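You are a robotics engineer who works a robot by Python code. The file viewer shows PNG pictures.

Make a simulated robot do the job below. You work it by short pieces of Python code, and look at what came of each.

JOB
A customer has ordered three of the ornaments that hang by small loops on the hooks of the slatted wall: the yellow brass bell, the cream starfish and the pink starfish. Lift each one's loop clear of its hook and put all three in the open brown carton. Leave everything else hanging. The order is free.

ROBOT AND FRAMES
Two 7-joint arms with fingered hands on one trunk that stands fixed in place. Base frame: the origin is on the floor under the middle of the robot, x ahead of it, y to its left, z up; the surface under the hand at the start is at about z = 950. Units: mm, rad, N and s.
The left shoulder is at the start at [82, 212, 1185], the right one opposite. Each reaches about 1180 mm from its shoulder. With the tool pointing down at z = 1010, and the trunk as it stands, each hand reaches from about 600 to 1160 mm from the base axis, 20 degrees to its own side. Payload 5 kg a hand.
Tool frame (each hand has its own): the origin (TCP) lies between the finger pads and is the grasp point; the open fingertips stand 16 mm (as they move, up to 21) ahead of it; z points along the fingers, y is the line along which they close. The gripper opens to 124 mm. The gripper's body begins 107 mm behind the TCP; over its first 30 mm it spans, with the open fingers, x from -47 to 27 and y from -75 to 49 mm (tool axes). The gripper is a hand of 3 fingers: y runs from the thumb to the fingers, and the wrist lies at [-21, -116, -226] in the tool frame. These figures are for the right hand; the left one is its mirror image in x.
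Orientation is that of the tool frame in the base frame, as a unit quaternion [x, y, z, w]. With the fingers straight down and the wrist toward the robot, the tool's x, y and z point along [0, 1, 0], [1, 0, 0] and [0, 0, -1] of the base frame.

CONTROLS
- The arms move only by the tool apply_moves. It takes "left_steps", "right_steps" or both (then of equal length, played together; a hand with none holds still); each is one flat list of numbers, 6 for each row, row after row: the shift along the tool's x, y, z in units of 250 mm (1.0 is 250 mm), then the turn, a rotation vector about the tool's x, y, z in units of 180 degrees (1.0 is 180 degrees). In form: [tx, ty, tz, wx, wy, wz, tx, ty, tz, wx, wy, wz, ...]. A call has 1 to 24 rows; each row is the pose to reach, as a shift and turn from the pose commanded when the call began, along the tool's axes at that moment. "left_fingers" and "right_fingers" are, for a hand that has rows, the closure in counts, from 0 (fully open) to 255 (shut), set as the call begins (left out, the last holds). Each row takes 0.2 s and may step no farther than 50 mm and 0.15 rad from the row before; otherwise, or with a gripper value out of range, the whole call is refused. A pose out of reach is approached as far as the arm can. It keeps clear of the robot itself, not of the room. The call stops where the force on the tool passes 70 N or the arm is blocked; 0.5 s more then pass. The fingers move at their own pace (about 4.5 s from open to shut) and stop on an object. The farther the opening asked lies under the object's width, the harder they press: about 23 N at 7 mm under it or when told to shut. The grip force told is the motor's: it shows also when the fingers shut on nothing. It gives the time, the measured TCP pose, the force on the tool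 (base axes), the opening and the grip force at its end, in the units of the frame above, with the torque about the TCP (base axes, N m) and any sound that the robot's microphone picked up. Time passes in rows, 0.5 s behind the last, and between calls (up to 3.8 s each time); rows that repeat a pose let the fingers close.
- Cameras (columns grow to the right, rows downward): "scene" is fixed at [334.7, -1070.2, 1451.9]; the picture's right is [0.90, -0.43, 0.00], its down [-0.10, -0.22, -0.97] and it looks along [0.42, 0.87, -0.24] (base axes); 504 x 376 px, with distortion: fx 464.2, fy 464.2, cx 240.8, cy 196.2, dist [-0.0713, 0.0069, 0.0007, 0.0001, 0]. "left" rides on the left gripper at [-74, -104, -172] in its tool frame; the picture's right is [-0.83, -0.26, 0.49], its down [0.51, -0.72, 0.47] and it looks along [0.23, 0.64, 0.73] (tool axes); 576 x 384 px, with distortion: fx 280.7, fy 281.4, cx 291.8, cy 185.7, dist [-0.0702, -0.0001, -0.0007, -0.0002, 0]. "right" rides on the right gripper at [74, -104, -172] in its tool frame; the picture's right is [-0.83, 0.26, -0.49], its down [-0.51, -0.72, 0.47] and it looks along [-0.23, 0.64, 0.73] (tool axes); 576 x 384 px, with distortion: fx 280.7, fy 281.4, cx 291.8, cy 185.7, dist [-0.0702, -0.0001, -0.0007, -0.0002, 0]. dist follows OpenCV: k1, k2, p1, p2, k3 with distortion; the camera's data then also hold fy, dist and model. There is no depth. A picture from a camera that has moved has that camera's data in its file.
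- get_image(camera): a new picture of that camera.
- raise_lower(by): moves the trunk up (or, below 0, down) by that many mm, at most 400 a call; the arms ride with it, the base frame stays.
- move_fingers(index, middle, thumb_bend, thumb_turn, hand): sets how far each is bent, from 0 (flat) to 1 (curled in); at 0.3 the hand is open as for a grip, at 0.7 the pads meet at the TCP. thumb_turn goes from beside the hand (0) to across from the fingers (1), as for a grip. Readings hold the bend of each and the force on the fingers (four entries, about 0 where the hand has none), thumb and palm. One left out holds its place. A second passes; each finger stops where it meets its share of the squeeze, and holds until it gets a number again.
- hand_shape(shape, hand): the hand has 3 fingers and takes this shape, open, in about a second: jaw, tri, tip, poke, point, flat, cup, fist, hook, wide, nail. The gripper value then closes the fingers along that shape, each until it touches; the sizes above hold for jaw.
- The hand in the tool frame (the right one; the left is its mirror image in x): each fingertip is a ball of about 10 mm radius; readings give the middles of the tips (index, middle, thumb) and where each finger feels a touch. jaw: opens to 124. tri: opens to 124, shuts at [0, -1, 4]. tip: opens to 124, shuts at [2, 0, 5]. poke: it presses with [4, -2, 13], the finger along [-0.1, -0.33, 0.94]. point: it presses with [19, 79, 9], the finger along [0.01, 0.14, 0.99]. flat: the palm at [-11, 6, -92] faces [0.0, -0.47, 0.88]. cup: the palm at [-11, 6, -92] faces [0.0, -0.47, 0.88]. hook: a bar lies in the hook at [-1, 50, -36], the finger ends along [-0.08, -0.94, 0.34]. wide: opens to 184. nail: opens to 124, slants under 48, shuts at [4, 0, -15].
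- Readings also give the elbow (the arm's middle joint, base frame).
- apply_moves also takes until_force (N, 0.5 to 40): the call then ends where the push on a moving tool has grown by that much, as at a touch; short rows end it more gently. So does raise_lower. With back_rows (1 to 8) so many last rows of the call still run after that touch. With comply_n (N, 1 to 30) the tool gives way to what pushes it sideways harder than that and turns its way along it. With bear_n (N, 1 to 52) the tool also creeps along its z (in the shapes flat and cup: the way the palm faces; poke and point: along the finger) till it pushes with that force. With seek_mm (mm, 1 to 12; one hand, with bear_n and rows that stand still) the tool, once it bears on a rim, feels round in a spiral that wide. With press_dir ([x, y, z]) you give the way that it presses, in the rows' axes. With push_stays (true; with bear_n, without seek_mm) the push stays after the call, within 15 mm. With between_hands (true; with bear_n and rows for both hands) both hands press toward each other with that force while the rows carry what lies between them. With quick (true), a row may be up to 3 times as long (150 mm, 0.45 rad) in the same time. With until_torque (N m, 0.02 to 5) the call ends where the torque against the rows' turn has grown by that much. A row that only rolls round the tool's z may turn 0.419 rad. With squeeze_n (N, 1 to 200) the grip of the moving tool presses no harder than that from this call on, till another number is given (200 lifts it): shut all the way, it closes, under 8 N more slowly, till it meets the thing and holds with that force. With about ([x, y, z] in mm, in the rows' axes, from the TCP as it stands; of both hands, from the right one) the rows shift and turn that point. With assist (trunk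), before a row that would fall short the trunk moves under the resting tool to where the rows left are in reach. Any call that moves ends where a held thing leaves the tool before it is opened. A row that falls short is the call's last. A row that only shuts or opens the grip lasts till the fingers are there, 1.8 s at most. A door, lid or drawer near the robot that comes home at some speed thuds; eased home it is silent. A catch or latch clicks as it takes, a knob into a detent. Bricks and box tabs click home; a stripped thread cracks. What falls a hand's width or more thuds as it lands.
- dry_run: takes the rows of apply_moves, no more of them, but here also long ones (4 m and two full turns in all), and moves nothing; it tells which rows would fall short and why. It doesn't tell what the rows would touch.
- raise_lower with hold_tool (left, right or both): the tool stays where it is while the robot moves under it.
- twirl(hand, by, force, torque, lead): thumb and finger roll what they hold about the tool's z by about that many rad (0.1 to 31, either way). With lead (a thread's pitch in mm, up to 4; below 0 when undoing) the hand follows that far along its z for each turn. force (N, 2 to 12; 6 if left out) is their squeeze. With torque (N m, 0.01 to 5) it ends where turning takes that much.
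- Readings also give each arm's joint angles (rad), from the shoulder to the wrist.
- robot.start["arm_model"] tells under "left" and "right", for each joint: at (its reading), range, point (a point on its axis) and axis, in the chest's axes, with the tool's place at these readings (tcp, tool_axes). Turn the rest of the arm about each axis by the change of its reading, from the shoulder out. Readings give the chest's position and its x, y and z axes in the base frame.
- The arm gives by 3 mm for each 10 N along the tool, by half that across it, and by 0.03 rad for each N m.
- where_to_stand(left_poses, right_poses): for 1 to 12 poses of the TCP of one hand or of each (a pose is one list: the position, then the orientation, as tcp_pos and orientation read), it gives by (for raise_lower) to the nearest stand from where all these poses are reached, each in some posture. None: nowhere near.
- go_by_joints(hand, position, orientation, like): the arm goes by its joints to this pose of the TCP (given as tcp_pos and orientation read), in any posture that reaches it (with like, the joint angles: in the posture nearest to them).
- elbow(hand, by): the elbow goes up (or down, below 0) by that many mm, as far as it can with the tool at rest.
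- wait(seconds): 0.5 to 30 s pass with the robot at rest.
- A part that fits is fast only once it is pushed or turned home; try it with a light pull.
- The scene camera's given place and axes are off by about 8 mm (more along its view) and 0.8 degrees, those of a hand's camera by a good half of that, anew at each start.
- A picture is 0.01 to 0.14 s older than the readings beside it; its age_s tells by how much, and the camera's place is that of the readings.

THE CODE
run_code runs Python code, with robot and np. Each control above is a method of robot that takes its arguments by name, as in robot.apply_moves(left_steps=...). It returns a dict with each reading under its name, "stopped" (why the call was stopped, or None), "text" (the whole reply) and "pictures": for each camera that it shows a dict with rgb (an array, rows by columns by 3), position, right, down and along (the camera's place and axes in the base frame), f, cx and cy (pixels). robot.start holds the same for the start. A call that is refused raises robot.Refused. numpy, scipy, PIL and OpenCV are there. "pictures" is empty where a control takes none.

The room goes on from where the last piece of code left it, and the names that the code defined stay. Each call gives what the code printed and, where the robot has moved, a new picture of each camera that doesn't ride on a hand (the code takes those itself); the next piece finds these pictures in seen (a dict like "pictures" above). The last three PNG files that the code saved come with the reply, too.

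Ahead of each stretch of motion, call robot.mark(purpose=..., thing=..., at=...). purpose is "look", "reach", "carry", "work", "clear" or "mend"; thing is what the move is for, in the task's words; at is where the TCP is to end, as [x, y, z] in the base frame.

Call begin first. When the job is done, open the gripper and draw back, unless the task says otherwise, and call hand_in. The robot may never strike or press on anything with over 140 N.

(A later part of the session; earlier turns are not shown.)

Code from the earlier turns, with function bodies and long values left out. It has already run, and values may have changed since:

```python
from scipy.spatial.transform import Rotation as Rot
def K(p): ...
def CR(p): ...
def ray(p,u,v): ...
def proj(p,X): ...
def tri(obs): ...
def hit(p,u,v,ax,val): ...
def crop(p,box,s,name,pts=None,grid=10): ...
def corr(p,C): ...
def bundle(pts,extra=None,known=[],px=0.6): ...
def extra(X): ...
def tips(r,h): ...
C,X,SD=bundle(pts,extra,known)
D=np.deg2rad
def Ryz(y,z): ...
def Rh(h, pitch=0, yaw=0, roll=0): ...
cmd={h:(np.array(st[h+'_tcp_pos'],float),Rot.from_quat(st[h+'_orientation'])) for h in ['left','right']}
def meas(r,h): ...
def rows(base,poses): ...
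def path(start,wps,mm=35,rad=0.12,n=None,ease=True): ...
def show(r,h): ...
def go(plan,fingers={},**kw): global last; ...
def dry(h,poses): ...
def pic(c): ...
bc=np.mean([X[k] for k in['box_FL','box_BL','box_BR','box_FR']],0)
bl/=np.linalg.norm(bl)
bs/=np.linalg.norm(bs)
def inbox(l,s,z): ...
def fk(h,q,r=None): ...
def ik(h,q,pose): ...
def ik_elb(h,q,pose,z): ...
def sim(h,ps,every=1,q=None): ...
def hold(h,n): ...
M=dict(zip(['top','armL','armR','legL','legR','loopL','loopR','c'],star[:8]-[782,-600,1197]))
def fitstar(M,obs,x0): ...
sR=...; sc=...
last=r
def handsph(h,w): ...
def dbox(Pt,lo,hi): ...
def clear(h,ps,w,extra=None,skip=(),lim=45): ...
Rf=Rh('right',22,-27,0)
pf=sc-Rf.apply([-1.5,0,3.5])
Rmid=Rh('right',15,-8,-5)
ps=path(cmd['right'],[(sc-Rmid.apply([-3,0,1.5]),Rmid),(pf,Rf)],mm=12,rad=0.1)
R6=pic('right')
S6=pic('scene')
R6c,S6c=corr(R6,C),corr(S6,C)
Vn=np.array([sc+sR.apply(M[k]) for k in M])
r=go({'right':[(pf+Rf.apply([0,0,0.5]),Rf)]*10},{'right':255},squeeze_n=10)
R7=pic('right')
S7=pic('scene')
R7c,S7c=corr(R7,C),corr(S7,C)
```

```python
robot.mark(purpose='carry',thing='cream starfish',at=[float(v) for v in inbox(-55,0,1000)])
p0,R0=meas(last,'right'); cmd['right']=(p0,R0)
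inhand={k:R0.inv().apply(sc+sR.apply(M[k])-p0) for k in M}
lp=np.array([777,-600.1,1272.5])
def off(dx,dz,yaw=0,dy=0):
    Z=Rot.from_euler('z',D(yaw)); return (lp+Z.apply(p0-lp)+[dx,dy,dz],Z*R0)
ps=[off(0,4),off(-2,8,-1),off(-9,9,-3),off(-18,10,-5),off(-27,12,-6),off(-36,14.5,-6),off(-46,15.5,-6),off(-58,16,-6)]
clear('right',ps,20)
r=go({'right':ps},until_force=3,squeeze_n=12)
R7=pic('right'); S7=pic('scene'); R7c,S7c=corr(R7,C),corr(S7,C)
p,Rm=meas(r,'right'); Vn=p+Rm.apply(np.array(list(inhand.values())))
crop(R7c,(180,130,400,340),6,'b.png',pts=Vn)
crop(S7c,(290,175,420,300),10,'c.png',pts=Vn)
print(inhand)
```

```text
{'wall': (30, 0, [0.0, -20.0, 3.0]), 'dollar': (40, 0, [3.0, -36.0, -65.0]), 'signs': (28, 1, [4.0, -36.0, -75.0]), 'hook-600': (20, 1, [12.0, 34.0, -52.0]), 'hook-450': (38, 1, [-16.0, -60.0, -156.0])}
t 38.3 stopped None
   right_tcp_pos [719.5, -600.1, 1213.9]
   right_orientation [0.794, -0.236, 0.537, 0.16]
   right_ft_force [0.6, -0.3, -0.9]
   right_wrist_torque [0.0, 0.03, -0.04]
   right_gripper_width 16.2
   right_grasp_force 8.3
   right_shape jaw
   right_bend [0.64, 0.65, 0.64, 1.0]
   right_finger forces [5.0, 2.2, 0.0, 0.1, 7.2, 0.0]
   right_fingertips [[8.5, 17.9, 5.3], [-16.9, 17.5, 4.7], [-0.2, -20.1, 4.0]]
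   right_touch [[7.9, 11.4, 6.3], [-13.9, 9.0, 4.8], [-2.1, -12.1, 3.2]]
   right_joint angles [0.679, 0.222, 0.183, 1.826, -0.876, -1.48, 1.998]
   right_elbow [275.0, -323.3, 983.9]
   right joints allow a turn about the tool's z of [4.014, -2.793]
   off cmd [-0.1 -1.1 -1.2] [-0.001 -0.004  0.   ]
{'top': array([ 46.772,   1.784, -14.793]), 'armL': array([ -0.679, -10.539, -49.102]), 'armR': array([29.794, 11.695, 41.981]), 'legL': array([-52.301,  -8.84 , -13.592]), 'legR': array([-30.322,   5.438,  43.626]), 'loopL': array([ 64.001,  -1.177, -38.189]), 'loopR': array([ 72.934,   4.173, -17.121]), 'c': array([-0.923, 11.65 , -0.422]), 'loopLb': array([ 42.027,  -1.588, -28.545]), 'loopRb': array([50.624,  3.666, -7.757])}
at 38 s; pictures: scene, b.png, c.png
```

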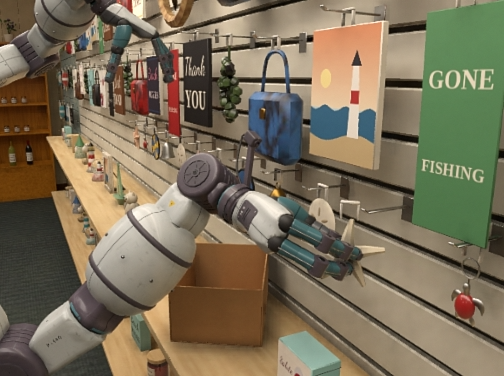

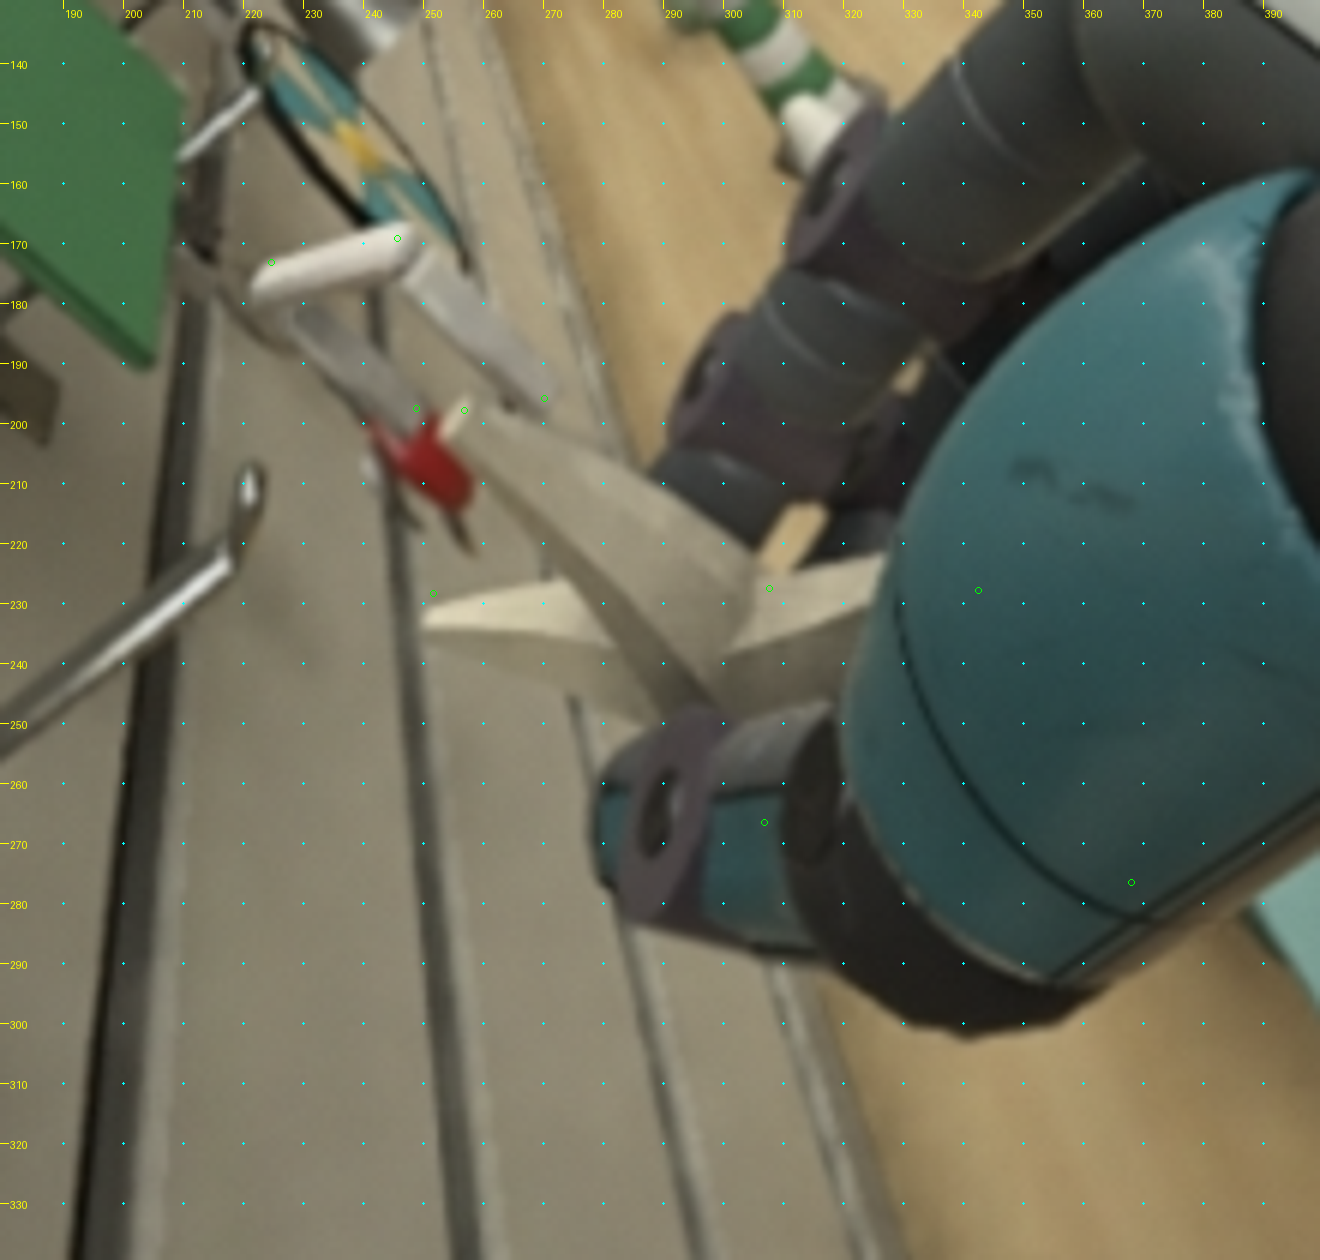

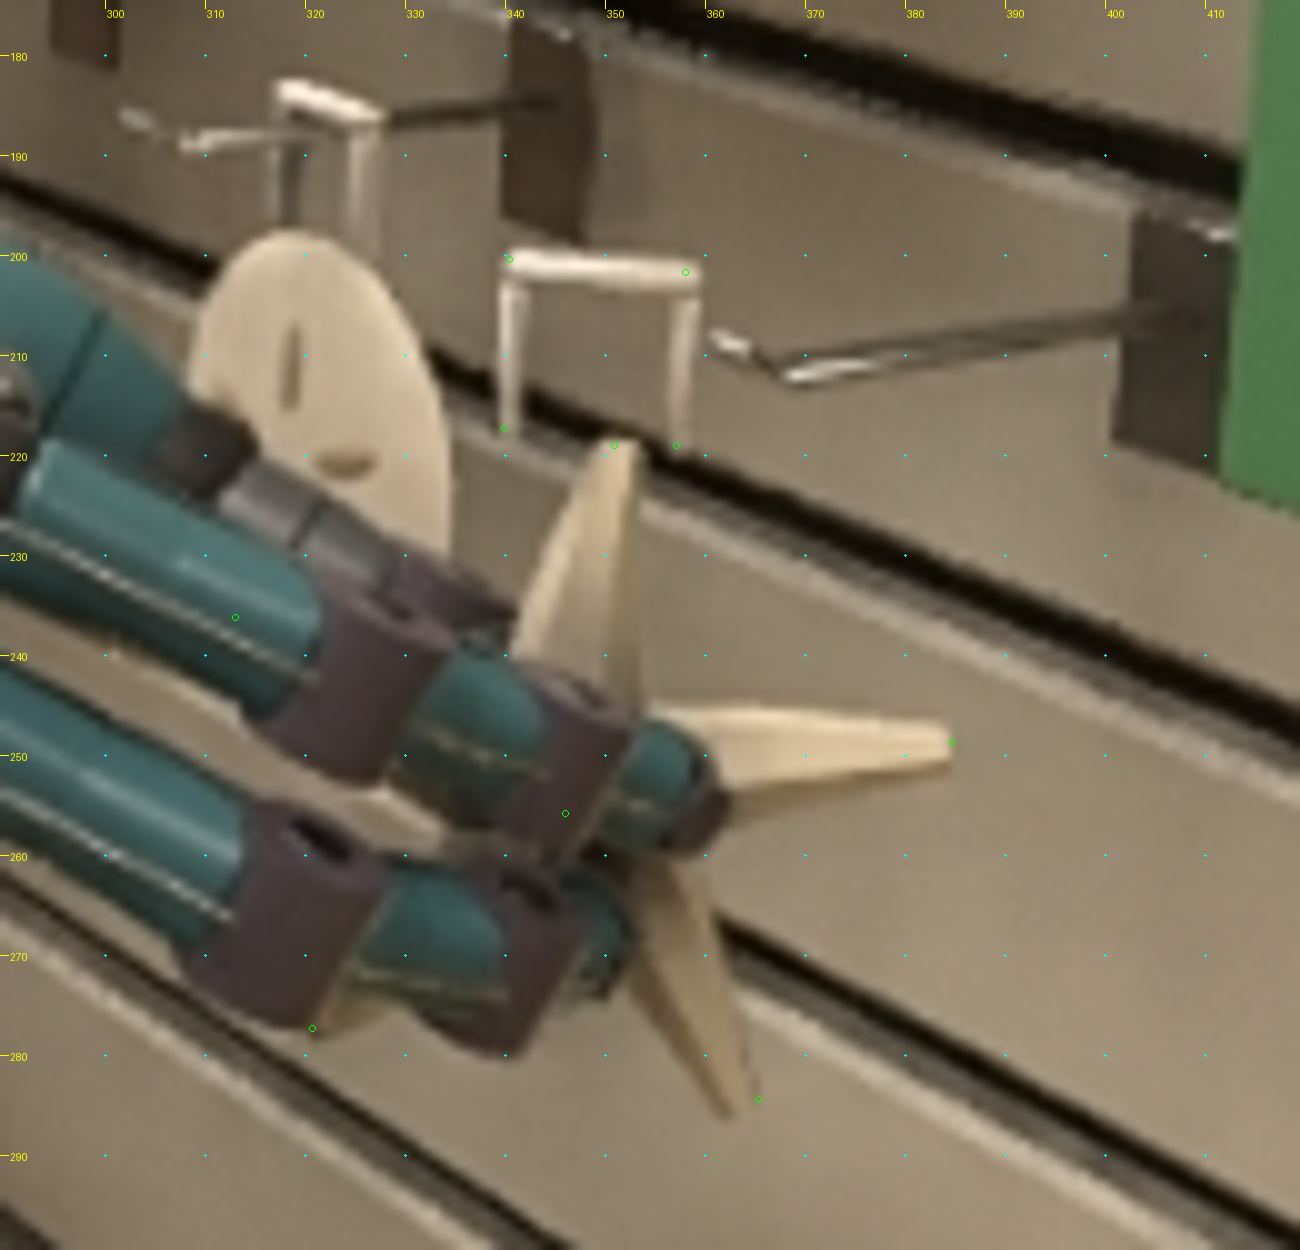

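```python
ex=np.array([list(v)+[3] for v in inhand.values()])
def Rp(h,pitch,yaw,a):
    R0=Rh(h,pitch,yaw,0); return R0*Rot.from_euler('x',D(a))
for pitch,yaw,a,l,s in [(82,-31,20,-22,-8),(82,-20,20,-18,-12),(85,-10,18,-15,-15),(80,-31,15,-30,-5)]:
    Rq=Rp('right',pitch,yaw,a); low=Rq.apply(ex[:,:3])[:,2].min()-2.5
    pq=inbox(l,s,954-low)
    print(pitch,yaw,a,pq,Rq.apply([0,1,0]))
    ps=path(cmd['right'],[([665,-480,1200],Rp('right',40,-22,3)),(inbox(l,s-10,1150),Rp('right',72,yaw,a*.6)),(inbox(l,s,1070),Rp('right',pitch-2,yaw,a*.9)),(pq,Rq)])
    clear('right',ps,20,ex); clear('right',ps[-1:],60); sim('right',ps,4); dry('right',ps)
```

```text
82 -31 20 [ 670.051 -258.601 1003.158] [-0.443 -0.83  -0.339]
{'signs': (15, 13, [74.0, -104.0, -172.0]), 'hook-600': (16, 0, [51.0, 4.0, -8.0]), 'hook-450': (39, 5, [73.0, 4.0, -17.0]), 'bag': (-5, 13, [74.0, -104.0, -172.0]), 'bell': (14, 16, [74.0, -104.0, -172.0]), 'disc': (39, 13, [74.0, -104.0, -172.0]), 'hook-300': (32, 14, [74.0, -104.0, -172.0]), 'c_near': (24, 16, [-25.0, 28.0, -82.0]), 'c_back': (20, 16, [73.0, 4.0, -17.0]), 'c_front': (20, 16, [-52.0, -9.0, -14.0])}
{'disc': (44, 0, [74.0, -104.0, -172.0]), 'bell': (14, 0, [74.0, -104.0, -172.0]), 'c_near': (19, 0, [-30.0, 50.0, -38.0]), 'c_front': (26, 0, [-25.0, 9.0, -97.0])}
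0 [ 711. -586. 1214.] [ 0.67  0.22  0.18  1.87 -0.84 -1.51  1.94] elb [ 270. -321.  981.] wr [ 588. -376. 1286.] shelf 180 box 131
4 [ 665. -469. 1198.] [ 0.67  0.13  0.12  2.09 -0.73 -1.83  1.58] elb [ 274. -278.  975.] wr [ 529. -304. 1336.] shelf 198 box 157
8 [ 662. -335. 1182.] [ 0.78 -0.02 -0.03  2.   -0.9  -2.16  1.53] elb [ 321. -202. 1004.] wr [ 568. -195. 1371.] shelf 173 box 165
12 [ 666. -256. 1114.] [ 0.83 -0.16  0.05  1.83 -0.88 -2.33  1.54] elb [ 332. -138. 1021.] wr [ 627. -171. 1350.] shelf 165 box 164
16 [ 670. -259. 1003.] [ 0.71 -0.21  0.17  1.77 -0.75 -2.18  1.62] elb [ 289. -119.  990.] wr [ 638. -203. 1249.] shelf 154 box 120
right hand would fall short: row 12, 13, 14, 15, 16 (row 12: joint 2, 6 at its end (1 is at the shoulder); short by 21.0 mm and 0.105 rad; another posture of the arm reaches the last pose; with assist the robot looks for a place from which the rows are in reach)
right fingertips at the last pose, as now bent (base frame): [[671.0, -277.0, 994.0], [650.0, -264.0, 991.0], [680.0, -241.0, 1007.0]]
82 -20 20 [ 668.717 -253.119 1003.158] [-0.277 -0.899 -0.339]
{'signs': (22, 13, [74.0, -104.0, -172.0]), 'hook-600': (16, 0, [51.0, 4.0, -8.0]), 'hook-450': (39, 5, [73.0, 4.0, -17.0]), 'bell': (29, 16, [74.0, -104.0, -172.0]), 'bag': (2, 13, [74.0, -104.0, -172.0]), 'c_front': (16, 14, [-52.0, -9.0, -14.0]), 'disc': (36, 15, [74.0, -104.0, -172.0]), 'c_near': (23, 16, [-25.0, 28.0, -82.0]), 'c_back': (23, 15, [73.0, 4.0, -17.0])}
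{'disc': (36, 0, [74.0, -104.0, -172.0]), 'bell': (29, 0, [74.0, -104.0, -172.0]), 'c_near': (18, 0, [-30.0, 50.0, -38.0]), 'c_front': (30, 0, [-25.0, 9.0, -97.0])}
0 [ 711. -586. 1214.] [ 0.67  0.21  0.18  1.87 -0.85 -1.51  1.94] elb [ 271. -320.  982.] wr [ 588. -376. 1286.] shelf 180 box 131
4 [ 664. -467. 1198.] [ 0.67  0.13  0.12  2.09 -0.72 -1.83  1.58] elb [ 275. -277.  975.] wr [ 528. -303. 1337.] shelf 197 box 157
8 [ 661. -332. 1182.] [ 0.77 -0.   -0.03  2.04 -0.83 -2.13  1.47] elb [ 314. -209.  999.] wr [ 555. -199. 1371.] shelf 177 box 168
12 [ 665. -251. 1115.] [ 0.8  -0.13  0.02  1.89 -0.78 -2.3   1.42] elb [ 325. -152. 1013.] wr [ 609. -175. 1352.] shelf 168 box 166
16 [ 669. -253. 1003.] [ 0.69 -0.17  0.13  1.8  -0.67 -2.16  1.48] elb [ 281. -135.  981.] wr [ 627. -204. 1249.] shelf 156 box 121
right hand would fall short: row 12, 13, 14 (row 12: joint 2, 6 at its end (1 is at the shoulder); short by 8.0 mm and 0.035 rad; another posture of the arm reaches the last pose; with assist the robot looks for a place from which the rows are in reach)
right fingertips at the last pose, as now bent (base frame): [[673.0, -271.0, 994.0], [650.0, -262.0, 991.0], [675.0, -234.0, 1007.0]]
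85 -10 18 [ 667.716 -249.007 1002.15 ] [-0.139 -0.941 -0.308]
{'signs': (18, 13, [74.0, -104.0, -172.0]), 'hook-600': (16, 0, [51.0, 4.0, -8.0]), 'hook-450': (38, 5, [73.0, 4.0, -17.0]), 'bell': (35, 11, [73.0, 4.0, -17.0]), 'bag': (1, 13, [74.0, -104.0, -172.0]), 'hook-150': (30, 13, [74.0, -104.0, -172.0]), 'c_front': (15, 14, [-52.0, -9.0, -14.0]), 'disc': (23, 16, [74.0, -104.0, -172.0]), 'c_near': (26, 14, [-30.0, 42.0, -38.0]), 'c_back': (27, 15, [73.0, 4.0, -17.0])}
{'disc': (23, 0, [74.0, -104.0, -172.0]), 'bell': (42, 0, [74.0, -104.0, -172.0]), 'c_near': (19, 0, [-30.0, 50.0, -38.0]), 'c_front': (38, 0, [-25.0, -0.0, -104.0])}
0 [ 711. -586. 1214.] [ 0.67  0.21  0.18  1.87 -0.85 -1.51  1.94] elb [ 272. -319.  982.] wr [ 588. -375. 1286.] shelf 180 box 130
4 [ 664. -464. 1198.] [ 0.67  0.13  0.12  2.09 -0.72 -1.83  1.57] elb [ 274. -276.  974.] wr [ 527. -302. 1338.] shelf 198 box 158
8 [ 660. -325. 1181.] [ 0.74  0.01 -0.03  2.08 -0.77 -2.1   1.41] elb [ 305. -217.  991.] wr [ 539. -201. 1367.] shelf 183 box 172
12 [ 663. -246. 1117.] [ 0.8  -0.09 -0.01  1.9  -0.71 -2.3   1.29] elb [ 325. -170. 1010.] wr [ 604. -176. 1354.] shelf 167 box 163
16 [ 668. -249. 1002.] [ 0.69 -0.13  0.09  1.79 -0.62 -2.18  1.35] elb [ 284. -156.  980.] wr [ 632. -202. 1250.] shelf 152 box 117
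every row is in reach
right fingertips at the last pose, as now bent (base frame): [[675.0, -266.0, 993.0], [650.0, -261.0, 991.0], [671.0, -229.0, 1005.0]]
80 -31 15 [ 668.442 -266.978 1004.651] [-0.459 -0.851 -0.255]
{'signs': (14, 13, [74.0, -104.0, -172.0]), 'hook-600': (16, 0, [51.0, 4.0, -8.0]), 'hook-450': (40, 5, [73.0, 4.0, -17.0]), 'bag': (-6, 13, [74.0, -104.0, -172.0]), 'bell': (20, 16, [74.0, -104.0, -172.0]), 'disc': (34, 13, [74.0, -104.0, -172.0]), 'c_near': (20, 15, [-30.0, 42.0, -38.0]), 'c_back': (18, 16, [73.0, 4.0, -17.0]), 'c_front': (23, 16, [-52.0, -9.0, -14.0]), 'hook-300': (41, 14, [74.0, -104.0, -172.0])}
{'disc': (36, 0, [74.0, -104.0, -172.0]), 'bell': (20, 0, [74.0, -104.0, -172.0]), 'c_near': (13, 0, [-30.0, 50.0, -38.0]), 'c_front': (27, 0, [-25.0, 18.0, -90.0])}
0 [ 712. -587. 1214.] [ 0.67  0.22  0.18  1.87 -0.84 -1.51  1.94] elb [ 270. -321.  981.] wr [ 588. -376. 1286.] shelf 180 box 131
4 [ 665. -473. 1199.] [ 0.67  0.13  0.13  2.09 -0.72 -1.82  1.59] elb [ 273. -281.  974.] wr [ 528. -307. 1335.] shelf 198 box 157
8 [ 661. -343. 1182.] [ 0.79 -0.01 -0.03  1.99 -0.91 -2.16  1.52] elb [ 322. -208. 1005.] wr [ 572. -197. 1371.] shelf 172 box 162
12 [ 665. -265. 1113.] [ 0.82 -0.14  0.01  1.82 -0.92 -2.32  1.54] elb [ 330. -148. 1018.] wr [ 630. -164. 1344.] shelf 164 box 160
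16 [ 668. -267. 1005.] [ 0.7  -0.18  0.11  1.76 -0.8  -2.18  1.63] elb [ 286. -130.  986.] wr [ 641. -188. 1245.] shelf 151 box 118
right hand would fall short: row 12, 13, 14 (row 12: joint 2, 6 at its end (1 is at the shoulder); short by 18.0 mm and 0.07 rad; another posture of the arm reaches the last pose; with assist the robot looks for a place from which the rows are in reach)
right fingertips at the last pose, as now bent (base frame): [[669.0, -286.0, 997.0], [648.0, -273.0, 993.0], [679.0, -250.0, 1006.0]]
at 38 s; pictures: scene
```

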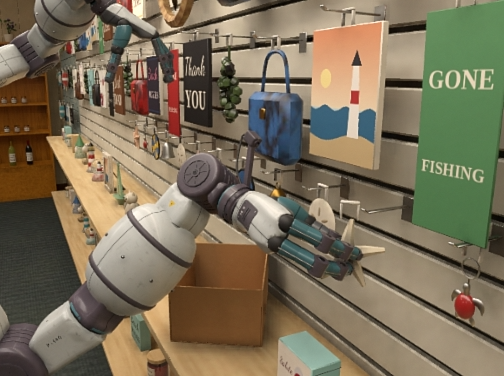

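```python
for pitch,yaw,a,l,s in [(88,50,-12,-42,22),(88,59,-14,-42,25)]:
    Rq=Rp('right',pitch,yaw,a); low=Rq.apply(ex[:,:3])[:,2].min()-2.5
    pq=inbox(l,s,954-low)
    print(pitch,yaw,a,pq,Rq.apply([0,1,0]))
    ps=path(cmd['right'],[([675,-490,1195],Rp('right',40,-10,-3)),(inbox(l,s-12,1145),Rp('right',78,yaw-8,a)),(inbox(l,s,1070),Rq),(pq+[0,0,14],Rq)],rad=0.13)
    print(len(ps)); clear('right',ps,20,ex); clear('right',ps[-1:],70); sim('right',ps,4); dry('right',ps)
```

```text
88 50 -12 [ 685.278 -291.191  999.075] [ 0.745 -0.634  0.208]
18
{'signs': (39, 0, [73.0, 4.0, -17.0]), 'hook-600': (14, 0, [51.0, 4.0, -8.0]), 'hook-450': (25, 5, [73.0, 4.0, -17.0]), 'bell': (27, 10, [73.0, 4.0, -17.0]), 'hook-300': (43, 9, [64.0, -1.0, -38.0]), 'c_near': (20, 17, [-52.0, -9.0, -14.0]), 'c_back': (20, 16, [10.0, 32.0, -12.0]), 'c_front': (36, 17, [4.0, -35.0, -85.0])}
{'c_near': (21, 0, [-30.0, 52.0, -38.0]), 'c_back': (-2, 0, [10.0, 55.0, -12.0]), 'c_front': (33, 0, [4.0, -39.0, -75.0])}
0 [ 713. -587. 1213.] [ 0.67  0.22  0.18  1.87 -0.84 -1.51  1.93] elb [ 271. -321.  982.] wr [ 588. -377. 1285.] shelf 180 box 131
4 [ 675. -477. 1193.] [ 0.62  0.2   0.13  2.1  -0.59 -1.73  1.5 ] elb [ 250. -311.  966.] wr [ 517. -324. 1320.] shelf 210 box 167
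8 [ 675. -357. 1176.] [ 0.63  0.22 -0.06  2.16 -0.48 -1.85  1.19] elb [ 256. -315.  971.] wr [ 507. -245. 1330.] shelf 212 box 172
12 [ 675. -285. 1147.] [ 0.68  0.26 -0.18  2.13 -0.3  -1.94  0.88] elb [ 274. -328.  986.] wr [ 521. -207. 1333.] shelf 203 box 164
16 [ 685. -291. 1028.] [ 0.55  0.32 -0.25  2.01 -0.25 -1.75  0.83] elb [ 218. -355.  962.] wr [ 545. -210. 1224.] shelf 188 box 127
17 [ 685. -291. 1013.] [ 0.53  0.32 -0.25  2.   -0.26 -1.73  0.84] elb [ 210. -355.  958.] wr [ 545. -210. 1209.] shelf 184 box 122
every row is in reach
right fingertips at the last pose, as now bent (base frame): [[705.0, -296.0, 1013.0], [689.0, -315.0, 1012.0], [671.0, -279.0, 1005.0]]
88 59 -14 [ 687.845 -292.744  998.548] [ 0.827 -0.507  0.242]
19
{'signs': (38, 0, [73.0, 4.0, -17.0]), 'hook-600': (14, 0, [51.0, 4.0, -8.0]), 'hook-450': (26, 5, [73.0, 4.0, -17.0]), 'bell': (31, 10, [73.0, 4.0, -17.0]), 'hook-300': (43, 9, [73.0, 4.0, -17.0]), 'c_near': (17, 16, [-52.0, -9.0, -14.0]), 'c_back': (14, 16, [-25.0, 36.0, -8.0]), 'c_front': (35, 18, [4.0, -35.0, -85.0])}
{'c_near': (28, 0, [-30.0, 52.0, -38.0]), 'c_back': (-8, 0, [-25.0, 59.0, -8.0]), 'c_front': (33, 0, [4.0, -39.0, -75.0])}
0 [ 713. -587. 1213.] [ 0.67  0.22  0.18  1.87 -0.84 -1.51  1.93] elb [ 271. -321.  982.] wr [ 589. -377. 1286.] shelf 180 box 131
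4 [ 675. -479. 1193.] [ 0.61  0.2   0.13  2.1  -0.59 -1.72  1.5 ] elb [ 249. -311.  966.] wr [ 516. -325. 1319.] shelf 210 box 167
8 [ 675. -369. 1178.] [ 0.6   0.24 -0.03  2.18 -0.44 -1.79  1.2 ] elb [ 243. -324.  966.] wr [ 497. -260. 1323.] shelf 219 box 178
12 [ 677. -293. 1157.] [ 0.64  0.29 -0.15  2.18 -0.22 -1.84  0.9 ] elb [ 256. -345.  980.] wr [ 502. -227. 1329.] shelf 216 box 176
16 [ 688. -293. 1056.] [ 0.56  0.38 -0.23  2.07 -0.13 -1.69  0.74] elb [ 217. -383.  972.] wr [ 530. -231. 1246.] shelf 205 box 141
18 [ 688. -293. 1013.] [ 0.49  0.38 -0.24  2.03 -0.15 -1.61  0.77] elb [ 192. -382.  960.] wr [ 530. -231. 1202.] shelf 192 box 122
every row is in reach
right fingertips at the last pose, as now bent (base frame): [[708.0, -295.0, 1013.0], [695.0, -316.0, 1012.0], [672.0, -283.0, 1004.0]]
at 38 s; pictures: scene
```

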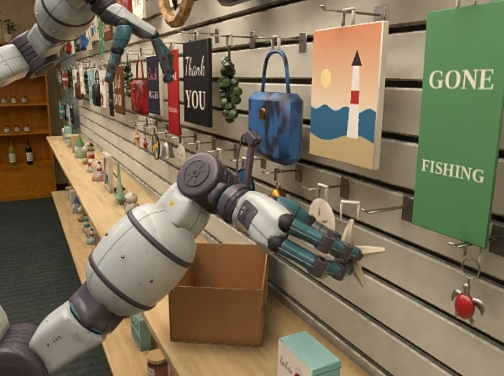

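```python
pitch,yaw,a,l,s=88,52,-12,-44,12
Rq=Rp('right',pitch,yaw,a); low=Rq.apply(ex[:,:3])[:,2].min()-2.5
pq=inbox(l,s,954-low)
robot.mark(purpose='carry',thing='cream starfish',at=[float(v) for v in pq])
ps=path(cmd['right'],[([672,-500,1197],Rp('right',38,-12,-3)),(inbox(l,s-8,1145),Rp('right',78,yaw-8,a)),(inbox(l,s,1070),Rq),(pq+[0,0,12],Rq)],rad=0.125)
clear('right',ps,20,ex)
r=go({'right':ps})
R8=pic('right')
if not r['stopped']:
    r=go({'right':[(pq+[0,0,z],Rq) for z in (9,6,3,1,-1,-3,-5,-7)]},until_force=2)
R7=pic('right'); S7=pic('scene'); R7c,S7c=corr(R7,C),corr(S7,C)
p,Rm=meas(r,'right'); Vn=p+Rm.apply(np.array(list(inhand.values())))
crop(R7c,(0,0,576,384),2,'b.png',pts=Vn,grid=0)
```

```text
{'signs': (40, 0, [73.0, 4.0, -17.0]), 'hook-600': (15, 0, [51.0, 4.0, -8.0]), 'hook-450': (30, 5, [73.0, 4.0, -17.0]), 'bell': (34, 10, [73.0, 4.0, -17.0]), 'c_near': (17, 15, [-52.0, -9.0, -14.0]), 'c_back': (30, 17, [-25.0, 36.0, -8.0]), 'c_front': (26, 17, [4.0, -35.0, -85.0])}
t 42.2 stopped None
   right_tcp_pos [676.6, -287.6, 1011.2]
   right_orientation [0.894, 0.436, 0.062, 0.087]
   right_ft_force [-0.1, 0.9, -1.1]
   right_wrist_torque [-0.01, -0.03, 0.01]
   right_gripper_width 16.3
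   right_grasp_force 8.6
   right_shape jaw
   right_bend [0.65, 0.66, 0.65, 1.0]
   right_finger forces [5.6, 2.0, 0.1, 0.1, 7.3, 0.0]
   right_fingertips [[8.5, 17.9, 5.3], [-14.1, 16.8, 3.4], [-0.2, -20.1, 4.0]]
   right_touch [[8.2, 9.7, 6.1], [-13.6, 9.2, 4.5], [-2.2, -11.2, 2.8]]
   right_joint angles [0.503, 0.337, -0.25, 2.035, -0.234, -1.712, 0.829]
   right_elbow [197.8, -361.4, 957.4]
   right joints allow a turn about the tool's z of [1.571, -4.538]
   off cmd [0.9 0.1 0.1] [-0.001 -0.001  0.004]
t 44.5 stopped stopped in row 8 (right hand): the force on the tool changed by as much as was asked; the commanded pose now lies on the row's line, as far along as the tool got
   right_tcp_pos [675.1, -287.9, 995.1]
   right_orientation [0.893, 0.437, 0.062, 0.087]
   right_ft_force [0.1, 0.0, 0.7]
   right_wrist_torque [-0.05, 0.0, 0.01]
   right_gripper_width 16.7
   right_grasp_force 10.3
   right_shape jaw
   right_bend [0.65, 0.66, 0.65, 1.0]
   right_finger forces [7.1, 2.8, 0.0, 0.1, 8.9, 0.0]
   right_fingertips [[8.1, 18.0, 5.0], [-15.4, 17.1, 3.8], [-0.2, -20.1, 4.0]]
   right_touch [[7.1, 11.5, 6.0], [-12.7, 9.3, 5.2], [-2.3, -11.9, 2.7]]
   right_joint angles [0.483, 0.346, -0.257, 2.023, -0.236, -1.682, 0.85]
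   right_elbow [189.9, -364.3, 952.0]
   right joints allow a turn about the tool's z of [1.571, -4.538]
   stopped in row 8 (right hand) the force on the tool changed by as much as was asked; the commanded pose now lies on the row's line, as far along as the tool got
   off cmd [0. 0. 0.] [0. 0. 0.]
at 44 s; pictures: scene, b.png
```

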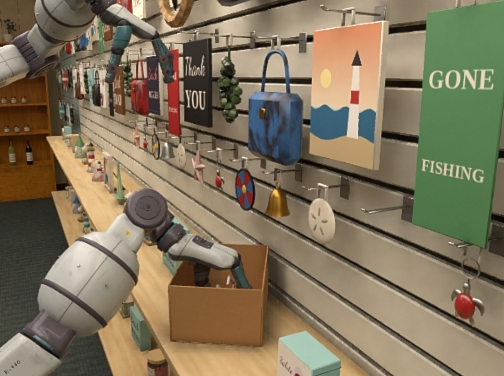

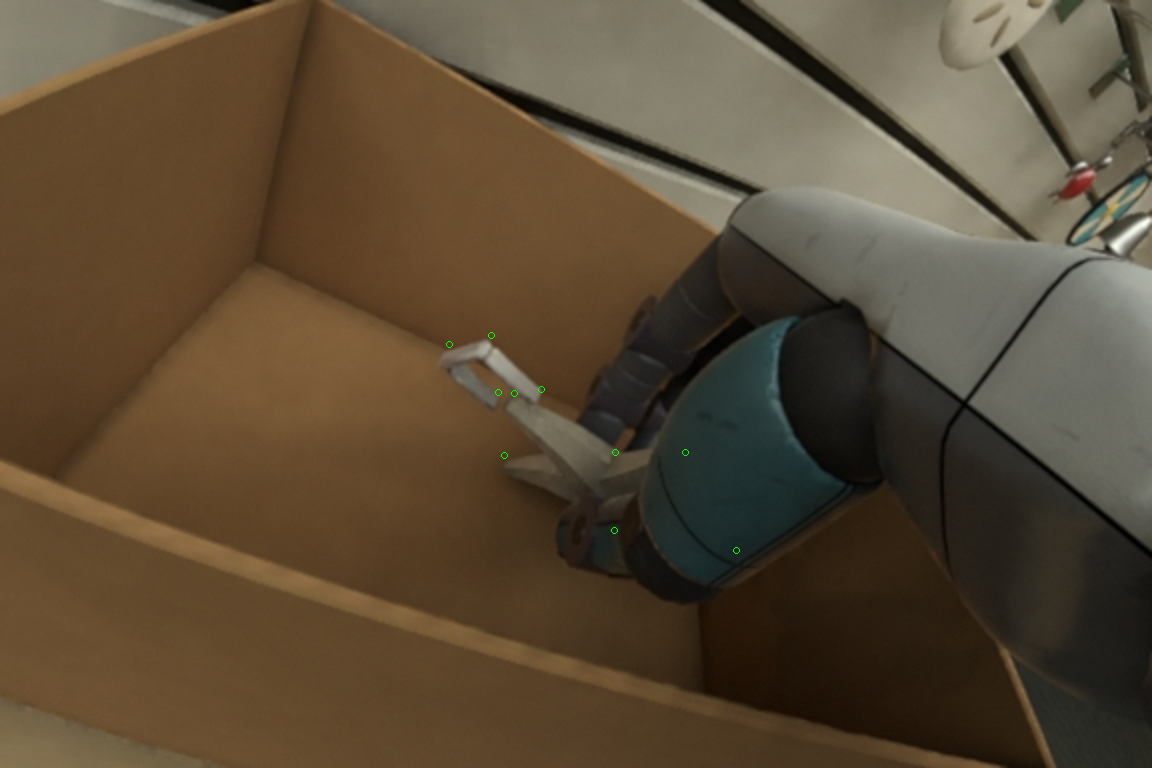

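```python
p0,R0=cmd['right']
up=inbox(l,s-2,1105)
robot.mark(purpose='clear',thing='cream starfish',at=[float(v) for v in up])
ps=[(p0-bs*d+[0,0,z],R0) for d,z in [(1,0),(2,0),(3,0),(4,0),(5,1),(6,3),(6,8),(6,16),(6,26),(5,40),(4,58),(3,80),(2,100),(2,110)]]
clear('right',ps,70)
r=go({'right':ps},{'right':112})
R7=pic('right'); R7c=corr(R7,C)
crop(R7c,(0,0,576,384),2,'b.png',grid=0)
bell=np.array([783,-299.5,1204.])
Rb=Rh('right',20,20,0); pb=bell-Rb.apply([0,0,3])
ps=path(cmd['right'],[([678,-318,1185],Rh('right',45,30,0)),(pb-Rh('right',0,20).apply([0,0,65])+[0,0,4],Rb)])
print(len(ps),ps[-1][0]); ps2=ps+path(ps[-1],[(pb,Rb)],mm=18)
clear('right',ps2,70); sim('right',ps2,3); dry('right',ps2)
print(pb+Rb.apply([[8,28,5],[-16,33,5],[0,-30,3.5]]))
```

```text
{'c_near': (20, 5, [-30.0, 52.0, -38.0]), 'c_back': (9, 0, [-25.0, 59.0, -8.0]), 'c_front': (15, 5, [4.0, -37.0, -85.0]), 'bell': (40, 13, [12.0, 47.0, -42.0])}
t 47.6 stopped None
   right_tcp_pos [673.7, -287.0, 1102.3]
   right_orientation [0.894, 0.436, 0.062, 0.086]
   right_ft_force [-0.4, 0.2, -0.2]
   right_wrist_torque [0.02, 0.02, 0.0]
   right_gripper_width 67.3
   right_grasp_force 0.1
   right_shape jaw
   right_bend [0.48, 0.48, 0.49, 1.0]
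   right_finger forces [0.0, 0.1, 0.1, 0.0, 0.0, 0.1]
   right_fingertips [[7.5, 43.3, 5.5], [-16.8, 43.6, 4.6], [-0.5, -45.9, 4.5]]
   right_joint angles [0.646, 0.339, -0.236, 2.098, -0.194, -1.89, 0.75]
   right_elbow [254.4, -362.5, 986.8]
   right joints allow a turn about the tool's z of [1.396, -4.538]
   off cmd [ 0.3 -0.1 -2.8] [ 0.002  0.001 -0.003]
13 [ 719.271 -322.695 1209.026]
{'bell': (2, 16, [0.0, -45.0, 3.0]), 'c_back': (43, 0, [8.0, 45.0, 5.0]), 'dollar': (29, 15, [-25.0, 59.0, -8.0]), 'signs': (29, 18, [12.0, 42.0, -52.0]), 'bag': (32, 18, [12.0, 33.0, -72.0]), 'wall': (16, 18, [8.0, 45.0, 5.0]), 'hook-300': (29, 18, [4.0, -39.0, -75.0])}
0 [ 673. -289. 1111.] [ 0.65  0.33 -0.2   2.1  -0.17 -1.89  0.76] elb [ 257. -359.  985.] wr [ 527. -220. 1307.] shelf 208 box 159
3 [ 674. -304. 1144.] [ 0.64  0.25 -0.01  2.15 -0.07 -1.87  0.88] elb [ 257. -328.  975.] wr [ 509. -273. 1335.] shelf 213 box 172
6 [ 677. -315. 1175.] [ 0.61  0.15  0.14  2.21 -0.04 -1.78  1.03] elb [ 249. -287.  960.] wr [ 481. -305. 1337.] shelf 220 box 186
9 [ 691. -321. 1198.] [ 0.54  0.04  0.2   2.25 -0.11 -1.52  1.2 ] elb [ 221. -238.  940.] wr [ 462. -299. 1307.] shelf 230 box 194
12 [ 719. -323. 1209.] [ 0.49 -0.05  0.22  2.21 -0.17 -1.22  1.34] elb [ 201. -196.  930.] wr [ 474. -289. 1266.] shelf 225 box 179
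15 [ 750. -312. 1207.] [ 0.53 -0.06  0.2   2.13 -0.21 -1.18  1.36] elb [ 218. -189.  938.] wr [ 504. -278. 1264.] shelf 208 box 162
18 [ 780. -300. 1205.] [ 0.57 -0.08  0.18  2.06 -0.24 -1.15  1.37] elb [ 235. -182.  947.] wr [ 535. -267. 1262.] shelf 192 box 147
every row is in reach
right fingertips at the last pose, as now bent (base frame): [[802.0, -340.0, 1210.0], [795.0, -343.0, 1188.0], [768.0, -257.0, 1202.0]]
[[ 796.914 -324.233 1210.834]
 [ 790.91  -331.739 1188.281]
 [ 773.181 -271.149 1203.829]]
at 48 s; pictures: scene, b.png
```

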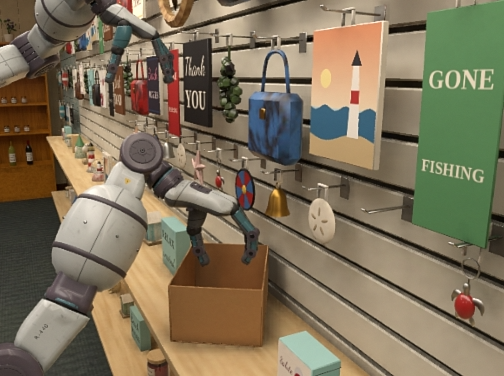

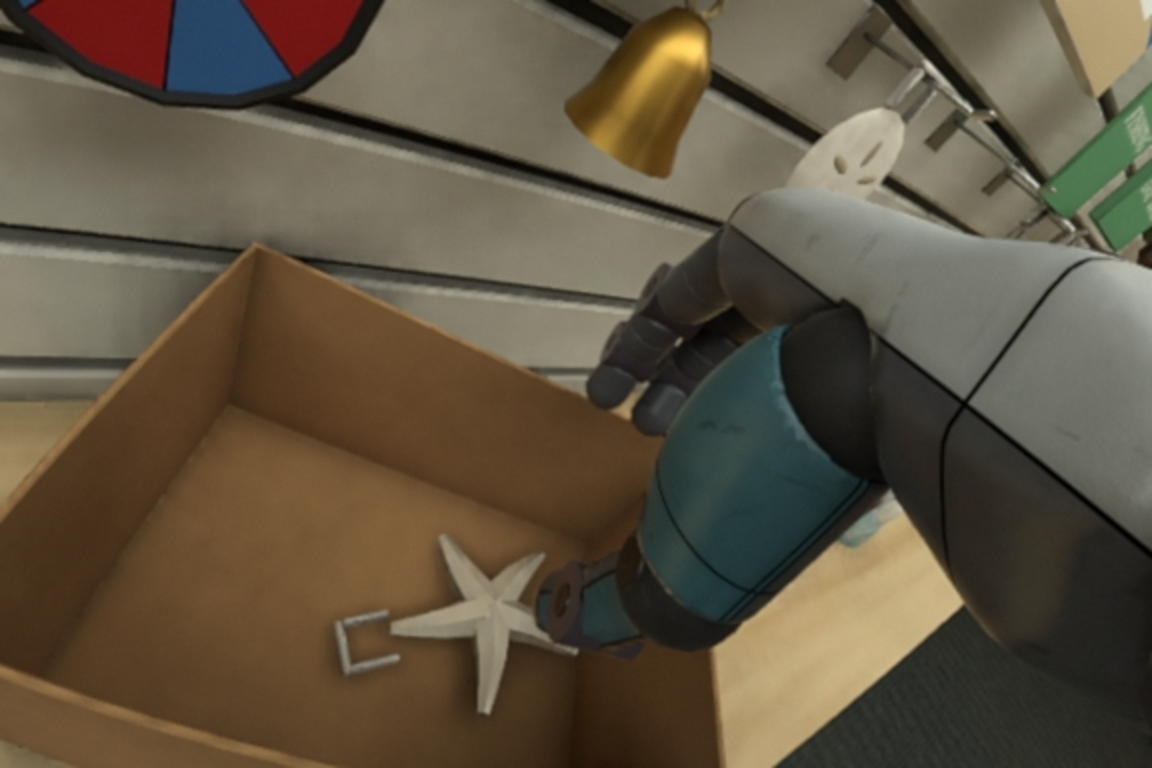

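```python
def boxco(Xx): return np.array([(Xx-bc)@bl,(Xx-bc)@bs,Xx[2]]).round(0)
print([boxco(hit(R7c,u/2,v/2,2,963)) for u,v in [(492,610),(443,537),(543,555),(577,652),(484,712),(392,630),(338,624),(348,672)]], boxco(hit(R7c,116,202,2,953)),boxco(hit(R7c,128,121,2,1069)))
robot.mark(purpose='reach',thing='yellow brass bell',at=[float(v) for v in pb])
r=go({'right':ps},{'right':98})
R9=pic('right'); S9=pic('scene'); R9c,S9c=corr(R9,C),corr(S9,C)
th=np.linspace(0,2*np.pi,12,endpoint=False)
def bellpts(c): return np.array([[c[0]+rr*np.cos(t),c[1]+rr*np.sin(t),z] for rr,z in [(25,1181.5)] for t in th]+[[c[0],c[1],1233.5],[c[0],c[1]+11.7,1272.5],[c[0],c[1]-11.7,1272.5],[c[0],c[1]+11.7,1248.5],[c[0],c[1]-11.7,1248.5]])
hk=np.array([[741.5,-300,1274.5],[752.4,-300,1268],[828,-300,1267.7]])
crop(R9c,(150,130,370,340),6,'b.png',pts=np.vstack([bellpts(bell),hk,tips(r,'right')]))
crop(S9c,(220,145,320,245),12,'c.png',pts=np.vstack([bellpts(bell),hk,tips(r,'right')]))
```

```text
[array([-58.,  17., 963.]), array([-22.,  48., 963.]), array([-84.,  59., 963.]), array([-112.,    8.,  963.]), array([-63., -34., 963.]), array([ -9.,  -9., 963.]), array([ 16., -13., 963.]), array([  4., -32., 963.])] [114.  87. 953.] [ 117.   88. 1069.]
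t 50.7 stopped None
   right_tcp_pos [720.5, -324.0, 1208.5]
   right_orientation [0.807, 0.141, 0.565, -0.098]
   right_ft_force [-0.1, -0.5, -0.6]
   right_wrist_torque [0.03, -0.02, 0.01]
   right_gripper_width 75.9
   right_grasp_force 0.0
   right_shape jaw
   right_bend [0.45, 0.45, 0.46, 0.99]
   right_finger forces [0.1, 0.0, 0.1, 0.0, 0.0, 0.0]
   right_fingertips [[8.2, 48.2, 5.4], [-15.3, 48.6, 5.2], [0.6, -49.3, 4.0]]
   right_joint angles [0.45, 0.222, 0.059, 2.206, -0.15, -1.264, 1.648]
   right_elbow [182.2, -318.2, 934.7]
   right joints allow a turn about the tool's z of [1.222, -5.934]
   off cmd [ 1.2 -1.3 -0.5] [-0.001 -0.    -0.004]
at 51 s; pictures: scene, b.png, c.png
```

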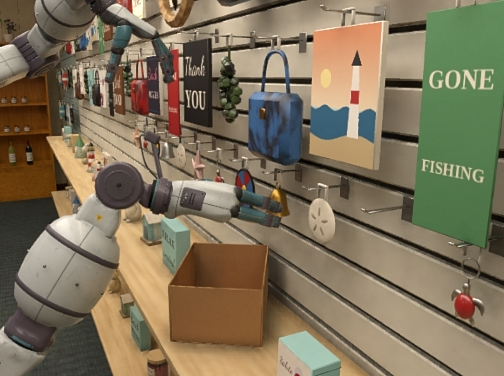

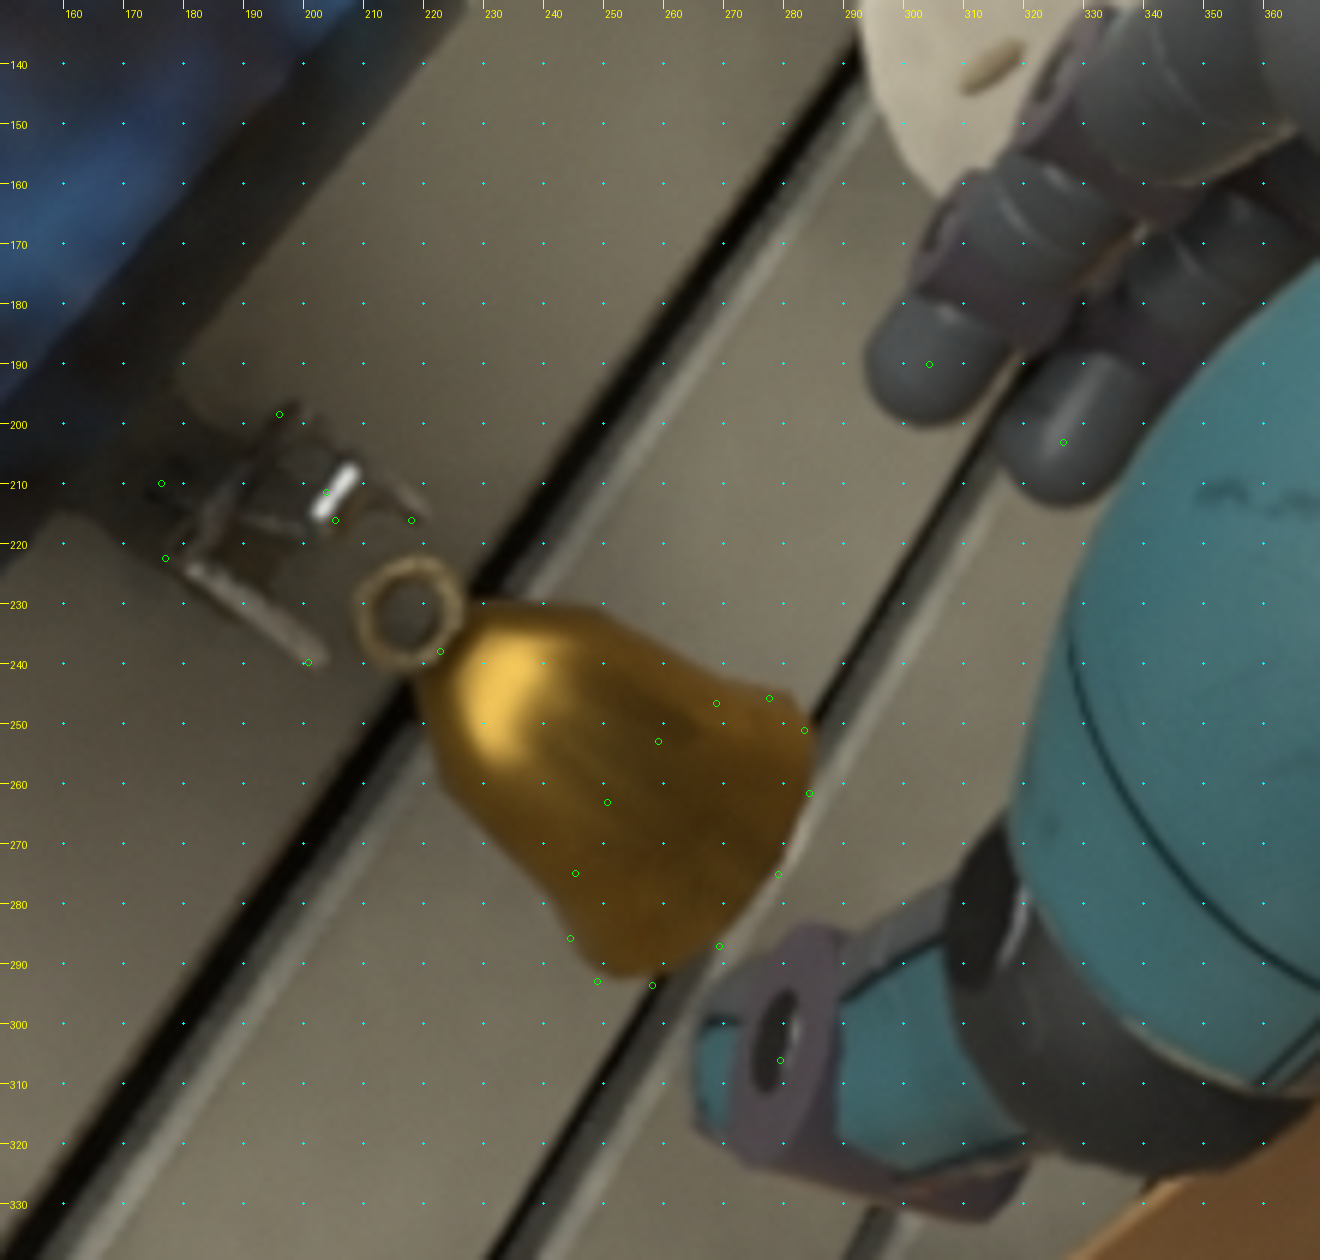

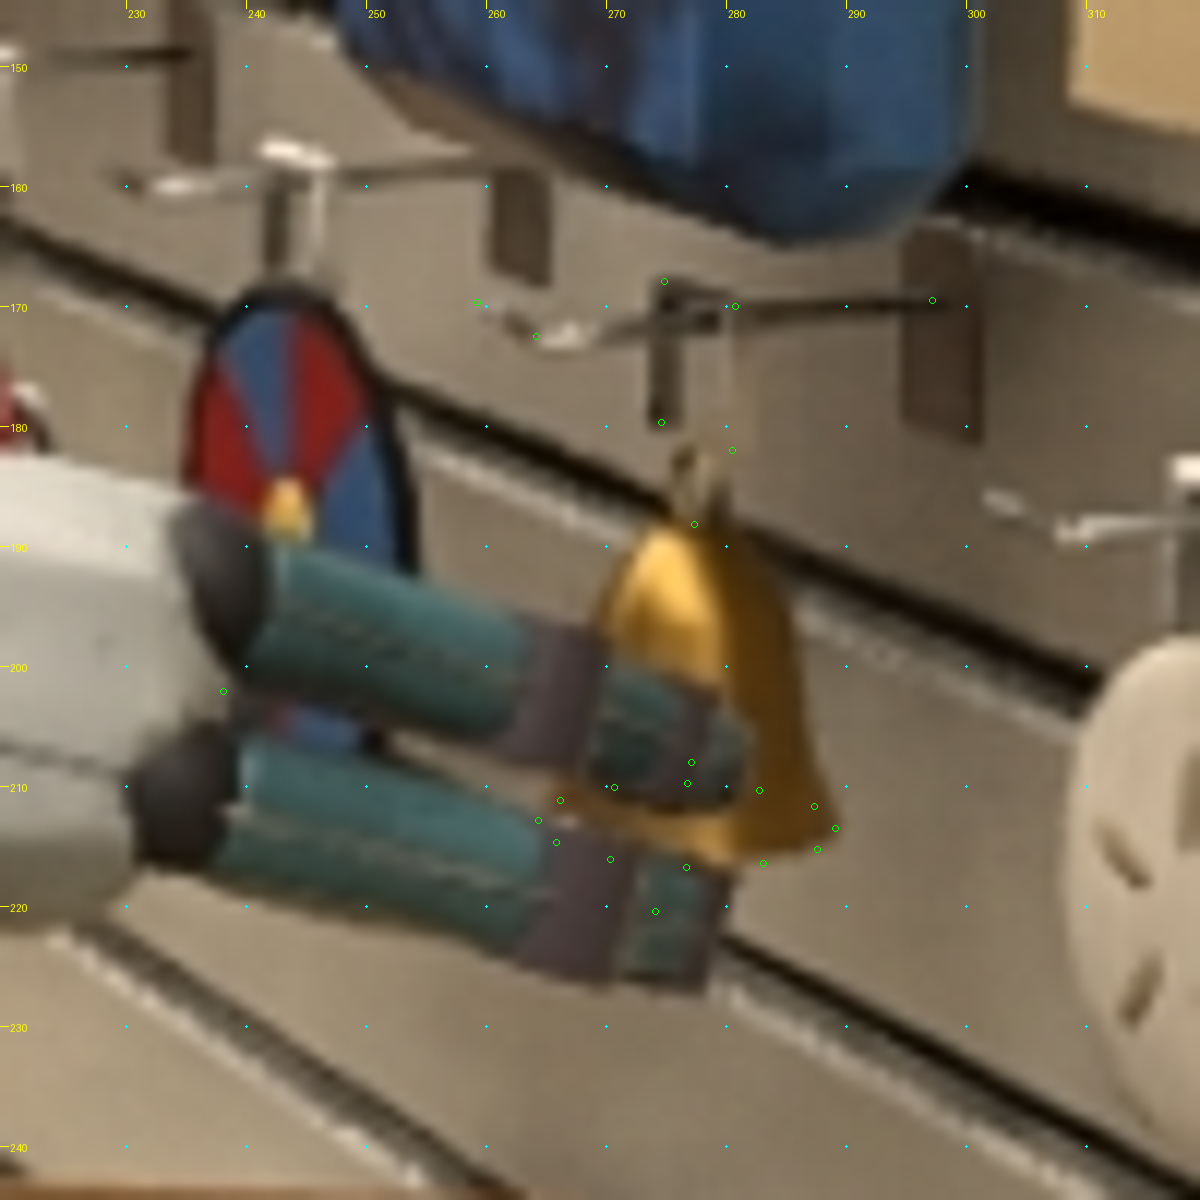

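```python
bell=np.array([783,-300.7,1205.]); pb=bell-Rb.apply([0,0,3])
r=go({'right':path(cmd['right'],[(pb,Rb)],mm=18)})
p,_=meas(r,'right')
if np.linalg.norm(p-pb)<4:
    cmd['right']=meas(r,'right')
    r=go({'right':[(pb,Rb)]*8},{'right':255},squeeze_n=10)
R9=pic('right'); S9=pic('scene'); R9c,S9c=corr(R9,C),corr(S9,C)
crop(R9c,(180,110,400,320),6,'b.png',pts=np.vstack([bellpts(bell),hk,tips(r,'right')]))
crop(S9c,(220,145,320,245),12,'c.png',pts=np.vstack([bellpts(bell),hk,tips(r,'right')]))
```

```text
t 52.1 stopped None
   right_tcp_pos [780.5, -302.2, 1205.9]
   right_orientation [0.807, 0.141, 0.565, -0.098]
   right_ft_force [-0.5, 0.0, -0.4]
   right_wrist_torque [-0.01, -0.04, 0.03]
   right_gripper_width 75.9
   right_grasp_force 0.1
   right_shape jaw
   right_bend [0.45, 0.45, 0.46, 0.99]
   right_finger forces [0.1, 0.1, 0.0, 0.0, 0.0, 0.0]
   right_fingertips [[8.2, 48.2, 5.4], [-15.3, 48.6, 5.2], [0.6, -49.3, 4.0]]
   right_joint angles [0.546, 0.241, -0.038, 2.059, -0.202, -1.225, 1.733]
   right_elbow [219.2, -326.2, 959.0]
   right joints allow a turn about the tool's z of [1.571, -5.934]
   off cmd [ 0.1 -0.5 -0.1] [-0.001 -0.    -0.004]
t 54.2 stopped None
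   right_tcp_pos [780.7, -302.6, 1206.4]
   right_orientation [0.807, 0.141, 0.565, -0.098]
   right_ft_force [0.3, -0.4, 2.2]
   right_mean force [0.2, 0.09, 0.26]
   right_wrist_torque [0.02, 0.02, 0.02]
   right_gripper_width 34.5
   right_grasp_force 3.6
   right_shape jaw
   right_bend [0.64, 0.59, 0.56, 1.0]
   right_finger forces [1.1, 0.1, 0.0, 0.0, 0.9, 0.0]
   right_fingertips [[7.7, 18.7, 4.5], [-15.6, 28.2, 3.6], [0.7, -34.8, 4.5]]
   right_touch [[6.0, 10.9, 3.9], None, [-3.0, -25.3, 6.5]]
   right_joint angles [0.548, 0.241, -0.038, 2.059, -0.201, -1.225, 1.733]
   right_elbow [219.2, -326.2, 959.0]
   right joints allow a turn about the tool's z of [1.571, -5.934]
   off cmd [ 0.3 -0.9  0.4] [-0.001 -0.    -0.004]
at 54 s; pictures: scene, b.png, c.png
```

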